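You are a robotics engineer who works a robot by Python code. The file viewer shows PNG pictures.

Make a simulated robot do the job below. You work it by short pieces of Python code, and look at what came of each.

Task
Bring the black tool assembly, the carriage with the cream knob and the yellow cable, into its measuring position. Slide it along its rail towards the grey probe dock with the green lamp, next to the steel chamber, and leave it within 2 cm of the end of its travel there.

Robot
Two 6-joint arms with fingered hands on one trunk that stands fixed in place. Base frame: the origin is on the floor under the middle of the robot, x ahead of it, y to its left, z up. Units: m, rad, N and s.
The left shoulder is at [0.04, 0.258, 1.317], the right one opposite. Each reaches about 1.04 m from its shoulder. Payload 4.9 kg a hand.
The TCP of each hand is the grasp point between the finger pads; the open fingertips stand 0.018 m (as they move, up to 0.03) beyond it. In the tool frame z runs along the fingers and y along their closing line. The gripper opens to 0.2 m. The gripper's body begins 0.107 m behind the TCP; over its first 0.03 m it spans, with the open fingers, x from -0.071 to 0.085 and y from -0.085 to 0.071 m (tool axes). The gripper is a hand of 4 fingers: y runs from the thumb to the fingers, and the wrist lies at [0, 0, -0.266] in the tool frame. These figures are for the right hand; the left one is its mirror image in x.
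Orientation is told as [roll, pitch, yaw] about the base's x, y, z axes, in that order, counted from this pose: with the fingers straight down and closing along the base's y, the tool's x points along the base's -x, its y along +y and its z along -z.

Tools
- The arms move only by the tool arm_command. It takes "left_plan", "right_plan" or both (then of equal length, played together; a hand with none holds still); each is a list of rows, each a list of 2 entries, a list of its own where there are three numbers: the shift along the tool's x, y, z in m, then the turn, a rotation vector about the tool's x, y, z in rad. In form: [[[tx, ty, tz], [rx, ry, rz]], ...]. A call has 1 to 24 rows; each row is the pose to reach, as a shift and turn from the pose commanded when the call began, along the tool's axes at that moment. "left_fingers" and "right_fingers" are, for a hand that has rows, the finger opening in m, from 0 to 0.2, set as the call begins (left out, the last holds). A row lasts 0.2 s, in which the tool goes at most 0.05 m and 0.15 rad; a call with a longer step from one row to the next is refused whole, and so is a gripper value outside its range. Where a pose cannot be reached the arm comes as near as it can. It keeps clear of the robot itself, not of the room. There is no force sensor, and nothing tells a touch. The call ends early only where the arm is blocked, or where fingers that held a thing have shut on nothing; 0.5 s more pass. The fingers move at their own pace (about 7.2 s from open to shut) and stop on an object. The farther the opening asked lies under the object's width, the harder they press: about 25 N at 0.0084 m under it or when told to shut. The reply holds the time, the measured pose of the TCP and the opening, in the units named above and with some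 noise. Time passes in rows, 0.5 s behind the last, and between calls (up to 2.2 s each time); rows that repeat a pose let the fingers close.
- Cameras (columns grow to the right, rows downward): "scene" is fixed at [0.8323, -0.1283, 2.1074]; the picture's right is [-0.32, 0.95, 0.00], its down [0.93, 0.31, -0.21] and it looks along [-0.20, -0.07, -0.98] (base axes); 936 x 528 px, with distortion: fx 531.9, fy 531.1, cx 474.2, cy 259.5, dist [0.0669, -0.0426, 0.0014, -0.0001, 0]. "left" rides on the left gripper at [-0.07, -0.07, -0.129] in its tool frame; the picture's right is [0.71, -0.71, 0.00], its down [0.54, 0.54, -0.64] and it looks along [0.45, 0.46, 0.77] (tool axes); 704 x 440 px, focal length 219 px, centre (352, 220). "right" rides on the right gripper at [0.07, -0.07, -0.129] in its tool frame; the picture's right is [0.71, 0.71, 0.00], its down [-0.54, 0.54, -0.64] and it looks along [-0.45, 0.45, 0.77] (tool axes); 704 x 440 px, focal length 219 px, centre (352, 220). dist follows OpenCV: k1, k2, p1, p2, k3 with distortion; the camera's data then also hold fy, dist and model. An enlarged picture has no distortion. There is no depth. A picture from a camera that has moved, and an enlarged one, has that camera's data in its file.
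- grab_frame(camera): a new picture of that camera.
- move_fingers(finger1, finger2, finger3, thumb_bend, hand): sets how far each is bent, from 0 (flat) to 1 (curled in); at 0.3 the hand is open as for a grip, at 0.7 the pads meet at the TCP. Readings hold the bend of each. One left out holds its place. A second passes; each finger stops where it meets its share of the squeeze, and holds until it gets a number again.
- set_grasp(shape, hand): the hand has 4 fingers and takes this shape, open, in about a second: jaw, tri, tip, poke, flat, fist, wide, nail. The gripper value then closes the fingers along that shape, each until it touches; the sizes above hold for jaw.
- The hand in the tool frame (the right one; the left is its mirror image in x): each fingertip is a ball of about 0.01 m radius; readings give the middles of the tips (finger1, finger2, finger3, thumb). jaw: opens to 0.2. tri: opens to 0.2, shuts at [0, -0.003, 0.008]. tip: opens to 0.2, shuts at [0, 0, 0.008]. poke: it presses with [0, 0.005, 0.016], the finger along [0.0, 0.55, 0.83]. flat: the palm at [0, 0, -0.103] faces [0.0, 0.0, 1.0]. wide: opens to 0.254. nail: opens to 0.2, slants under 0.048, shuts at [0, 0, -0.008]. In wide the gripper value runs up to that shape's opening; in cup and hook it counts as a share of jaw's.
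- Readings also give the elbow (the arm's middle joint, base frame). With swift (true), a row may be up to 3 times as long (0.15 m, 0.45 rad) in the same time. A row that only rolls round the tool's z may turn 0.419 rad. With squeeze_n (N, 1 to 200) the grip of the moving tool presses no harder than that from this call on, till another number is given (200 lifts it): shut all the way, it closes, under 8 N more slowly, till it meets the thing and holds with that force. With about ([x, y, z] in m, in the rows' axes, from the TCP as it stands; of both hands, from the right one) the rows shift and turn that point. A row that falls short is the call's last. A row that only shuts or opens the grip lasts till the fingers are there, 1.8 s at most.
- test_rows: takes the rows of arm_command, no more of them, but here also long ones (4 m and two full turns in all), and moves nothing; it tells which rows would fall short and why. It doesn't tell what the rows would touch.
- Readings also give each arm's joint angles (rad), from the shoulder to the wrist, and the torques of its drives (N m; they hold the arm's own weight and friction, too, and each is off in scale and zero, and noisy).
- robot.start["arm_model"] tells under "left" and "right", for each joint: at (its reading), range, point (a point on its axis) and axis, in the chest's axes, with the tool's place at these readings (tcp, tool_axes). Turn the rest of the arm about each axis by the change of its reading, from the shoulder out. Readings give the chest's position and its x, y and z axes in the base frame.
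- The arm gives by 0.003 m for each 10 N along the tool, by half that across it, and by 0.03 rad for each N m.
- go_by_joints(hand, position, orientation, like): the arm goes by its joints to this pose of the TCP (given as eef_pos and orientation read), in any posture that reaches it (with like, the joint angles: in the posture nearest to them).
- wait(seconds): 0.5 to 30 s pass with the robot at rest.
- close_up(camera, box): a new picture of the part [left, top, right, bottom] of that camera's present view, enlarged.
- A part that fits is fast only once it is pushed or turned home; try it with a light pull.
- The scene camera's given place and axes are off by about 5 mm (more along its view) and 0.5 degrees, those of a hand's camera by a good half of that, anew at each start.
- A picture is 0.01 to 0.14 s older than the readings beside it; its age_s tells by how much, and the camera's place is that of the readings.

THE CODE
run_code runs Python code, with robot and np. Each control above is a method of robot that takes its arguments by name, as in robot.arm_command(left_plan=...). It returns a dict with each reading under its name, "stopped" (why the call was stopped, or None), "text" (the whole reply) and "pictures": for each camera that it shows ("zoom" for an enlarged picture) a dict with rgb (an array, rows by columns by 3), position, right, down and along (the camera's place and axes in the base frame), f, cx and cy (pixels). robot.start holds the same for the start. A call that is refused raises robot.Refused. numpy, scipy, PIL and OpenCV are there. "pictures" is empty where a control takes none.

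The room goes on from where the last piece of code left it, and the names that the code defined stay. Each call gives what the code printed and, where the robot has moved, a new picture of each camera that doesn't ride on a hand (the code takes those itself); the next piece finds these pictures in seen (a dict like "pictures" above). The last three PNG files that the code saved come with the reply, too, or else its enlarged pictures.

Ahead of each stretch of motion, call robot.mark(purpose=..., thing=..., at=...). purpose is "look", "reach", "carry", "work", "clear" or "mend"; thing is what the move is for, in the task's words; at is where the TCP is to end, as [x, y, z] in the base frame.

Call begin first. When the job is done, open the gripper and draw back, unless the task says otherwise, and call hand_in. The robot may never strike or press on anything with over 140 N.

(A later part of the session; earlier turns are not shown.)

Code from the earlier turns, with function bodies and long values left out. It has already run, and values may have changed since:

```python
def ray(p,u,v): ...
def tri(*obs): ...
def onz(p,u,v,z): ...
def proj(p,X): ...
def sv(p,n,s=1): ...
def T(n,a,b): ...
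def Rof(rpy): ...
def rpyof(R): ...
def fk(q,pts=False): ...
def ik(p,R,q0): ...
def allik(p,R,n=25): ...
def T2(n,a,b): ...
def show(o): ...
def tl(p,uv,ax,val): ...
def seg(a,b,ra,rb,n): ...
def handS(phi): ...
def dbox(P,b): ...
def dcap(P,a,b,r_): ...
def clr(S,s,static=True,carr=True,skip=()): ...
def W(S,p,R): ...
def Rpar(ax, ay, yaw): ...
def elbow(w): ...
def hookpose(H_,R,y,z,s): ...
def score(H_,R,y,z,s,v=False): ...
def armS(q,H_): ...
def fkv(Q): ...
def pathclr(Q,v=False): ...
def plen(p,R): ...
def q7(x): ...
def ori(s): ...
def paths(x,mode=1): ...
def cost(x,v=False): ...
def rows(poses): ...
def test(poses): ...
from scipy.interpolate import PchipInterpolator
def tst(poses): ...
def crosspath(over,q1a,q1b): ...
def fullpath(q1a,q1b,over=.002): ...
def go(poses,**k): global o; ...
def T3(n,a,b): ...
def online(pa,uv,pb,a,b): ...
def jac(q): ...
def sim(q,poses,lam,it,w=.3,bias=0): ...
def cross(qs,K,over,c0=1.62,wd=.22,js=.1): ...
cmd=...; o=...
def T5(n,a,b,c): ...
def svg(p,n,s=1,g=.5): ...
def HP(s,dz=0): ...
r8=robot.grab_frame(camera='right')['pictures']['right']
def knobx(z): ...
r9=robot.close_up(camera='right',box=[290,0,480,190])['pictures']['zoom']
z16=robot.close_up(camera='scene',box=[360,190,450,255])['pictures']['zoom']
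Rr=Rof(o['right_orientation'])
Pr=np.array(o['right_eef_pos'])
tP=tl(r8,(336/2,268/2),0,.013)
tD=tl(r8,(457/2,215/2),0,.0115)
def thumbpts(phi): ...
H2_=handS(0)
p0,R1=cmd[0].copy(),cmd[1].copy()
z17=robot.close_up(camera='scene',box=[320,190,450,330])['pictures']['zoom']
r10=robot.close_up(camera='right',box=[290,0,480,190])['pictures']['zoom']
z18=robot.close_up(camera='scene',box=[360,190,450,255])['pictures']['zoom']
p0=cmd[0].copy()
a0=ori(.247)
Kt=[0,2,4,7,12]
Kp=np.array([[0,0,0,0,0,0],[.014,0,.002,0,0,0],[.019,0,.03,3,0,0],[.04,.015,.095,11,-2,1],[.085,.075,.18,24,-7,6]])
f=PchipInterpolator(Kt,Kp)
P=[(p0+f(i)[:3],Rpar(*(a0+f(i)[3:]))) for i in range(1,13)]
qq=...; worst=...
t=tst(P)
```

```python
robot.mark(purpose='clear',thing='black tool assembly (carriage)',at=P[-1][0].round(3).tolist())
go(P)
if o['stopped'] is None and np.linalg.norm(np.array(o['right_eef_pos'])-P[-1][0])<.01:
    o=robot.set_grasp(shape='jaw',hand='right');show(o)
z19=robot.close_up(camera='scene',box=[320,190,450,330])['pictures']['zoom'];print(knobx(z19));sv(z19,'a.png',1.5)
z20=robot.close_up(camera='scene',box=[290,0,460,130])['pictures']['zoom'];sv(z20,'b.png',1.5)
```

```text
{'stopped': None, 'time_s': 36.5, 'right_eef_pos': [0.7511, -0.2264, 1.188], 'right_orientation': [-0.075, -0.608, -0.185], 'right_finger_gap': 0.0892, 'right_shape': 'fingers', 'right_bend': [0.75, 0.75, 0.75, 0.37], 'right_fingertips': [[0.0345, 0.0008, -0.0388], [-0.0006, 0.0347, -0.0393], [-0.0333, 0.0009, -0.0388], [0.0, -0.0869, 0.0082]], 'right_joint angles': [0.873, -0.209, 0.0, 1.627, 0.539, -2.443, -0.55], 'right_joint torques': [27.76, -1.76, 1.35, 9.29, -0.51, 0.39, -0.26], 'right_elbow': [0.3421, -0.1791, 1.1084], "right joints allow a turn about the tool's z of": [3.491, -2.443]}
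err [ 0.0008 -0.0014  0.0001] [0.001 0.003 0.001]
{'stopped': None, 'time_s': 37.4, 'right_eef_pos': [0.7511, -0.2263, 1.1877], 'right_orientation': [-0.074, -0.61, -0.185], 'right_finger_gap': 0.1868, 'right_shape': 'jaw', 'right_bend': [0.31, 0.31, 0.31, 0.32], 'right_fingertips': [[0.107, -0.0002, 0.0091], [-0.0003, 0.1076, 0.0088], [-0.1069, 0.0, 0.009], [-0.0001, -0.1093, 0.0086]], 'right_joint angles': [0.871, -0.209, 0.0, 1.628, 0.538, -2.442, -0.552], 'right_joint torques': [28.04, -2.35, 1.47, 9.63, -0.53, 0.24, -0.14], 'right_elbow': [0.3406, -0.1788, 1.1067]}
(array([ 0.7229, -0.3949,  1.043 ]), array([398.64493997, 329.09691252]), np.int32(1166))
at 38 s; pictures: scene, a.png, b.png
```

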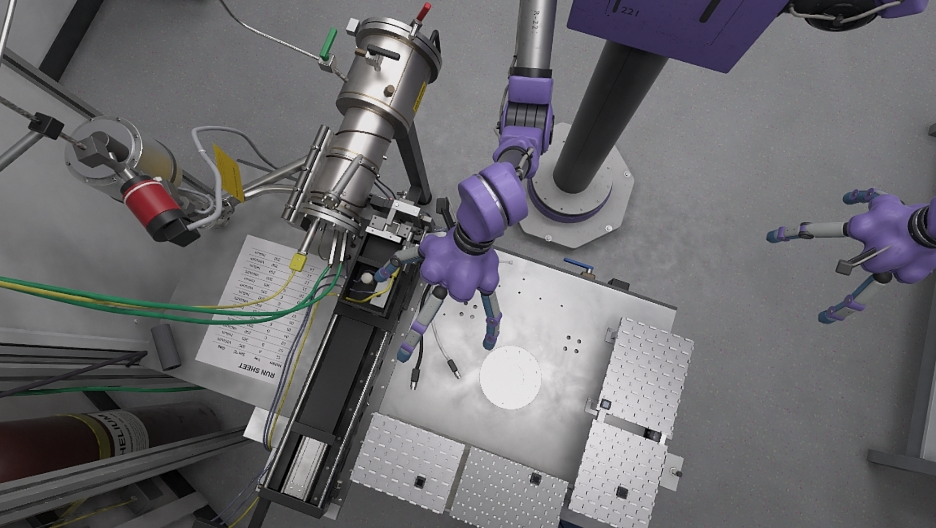

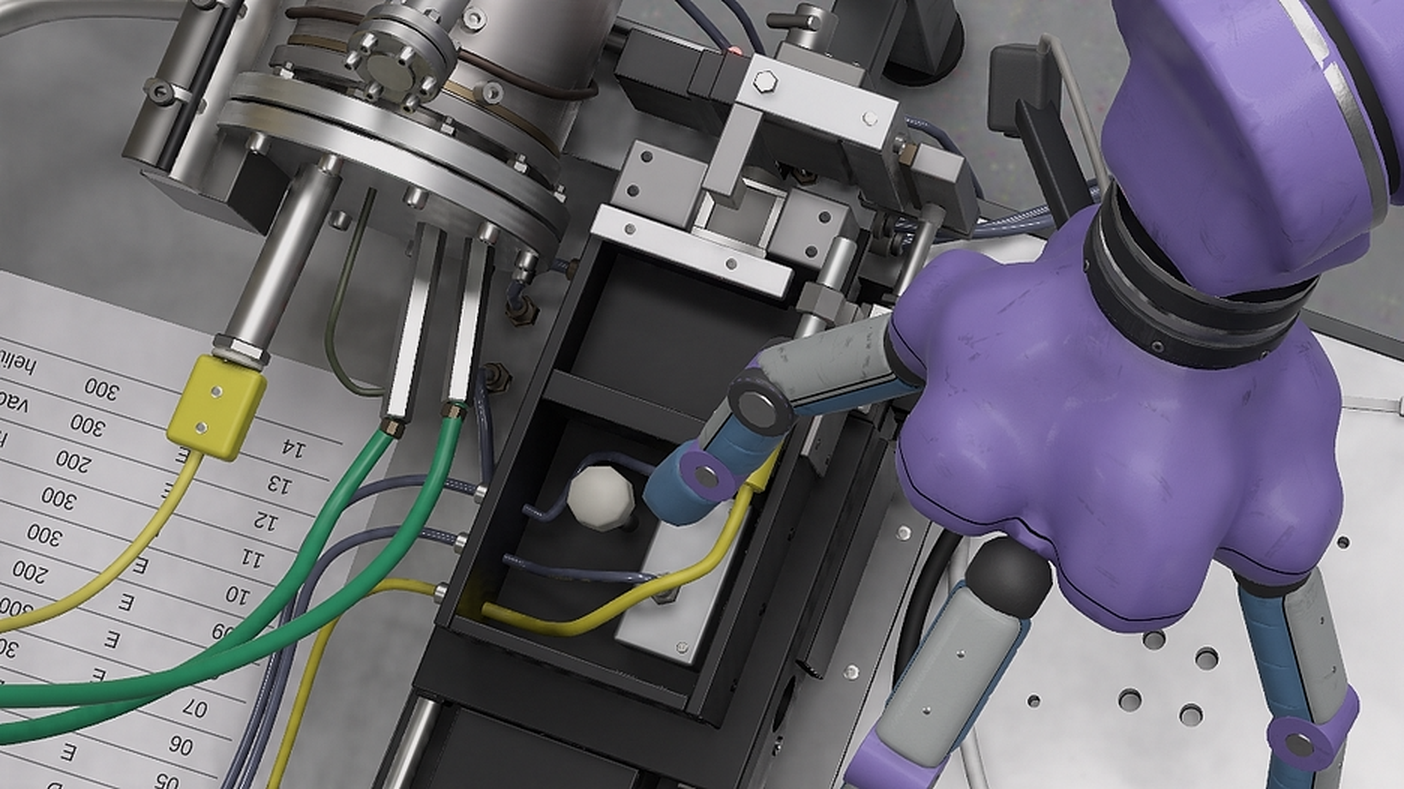

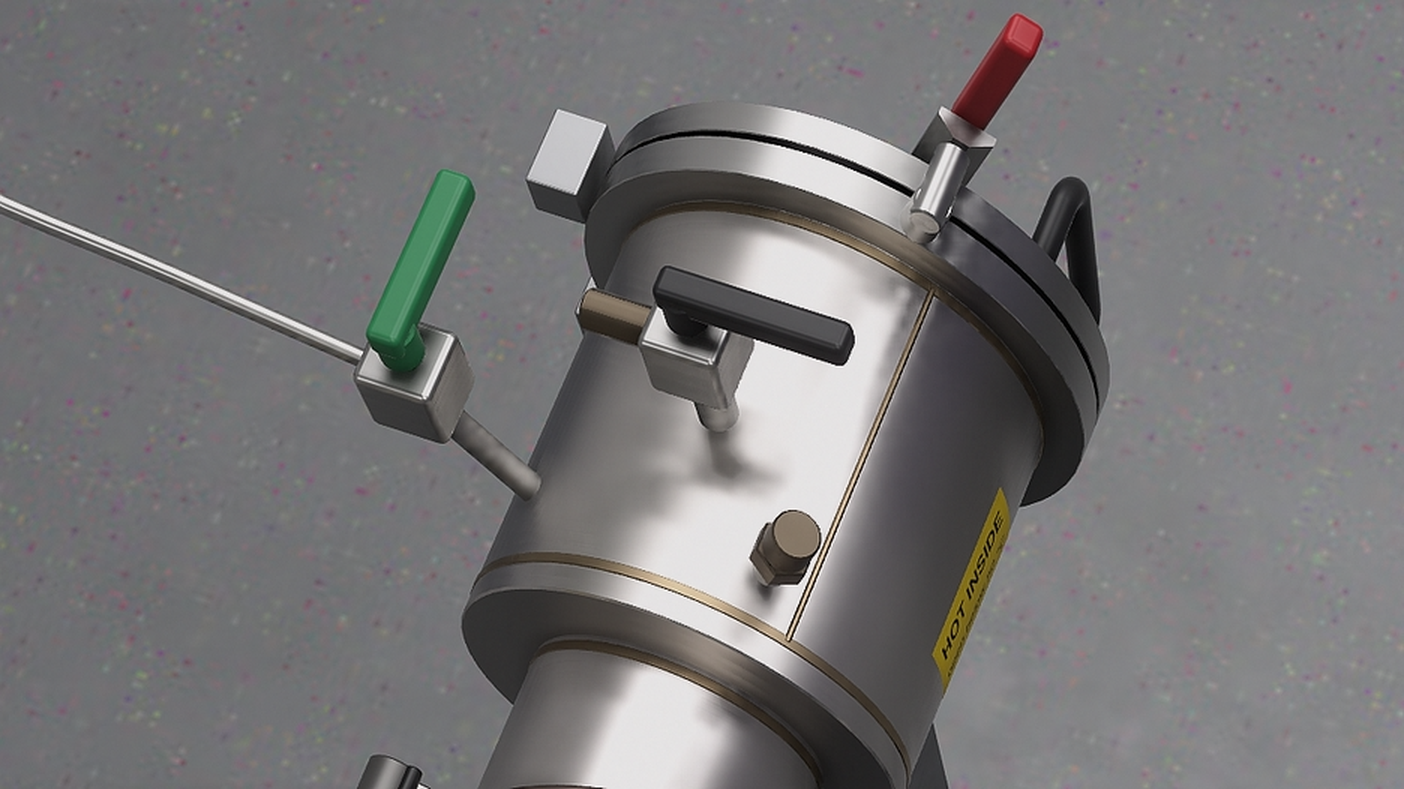

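Request:
hand_in()

```text
Handed in.
```

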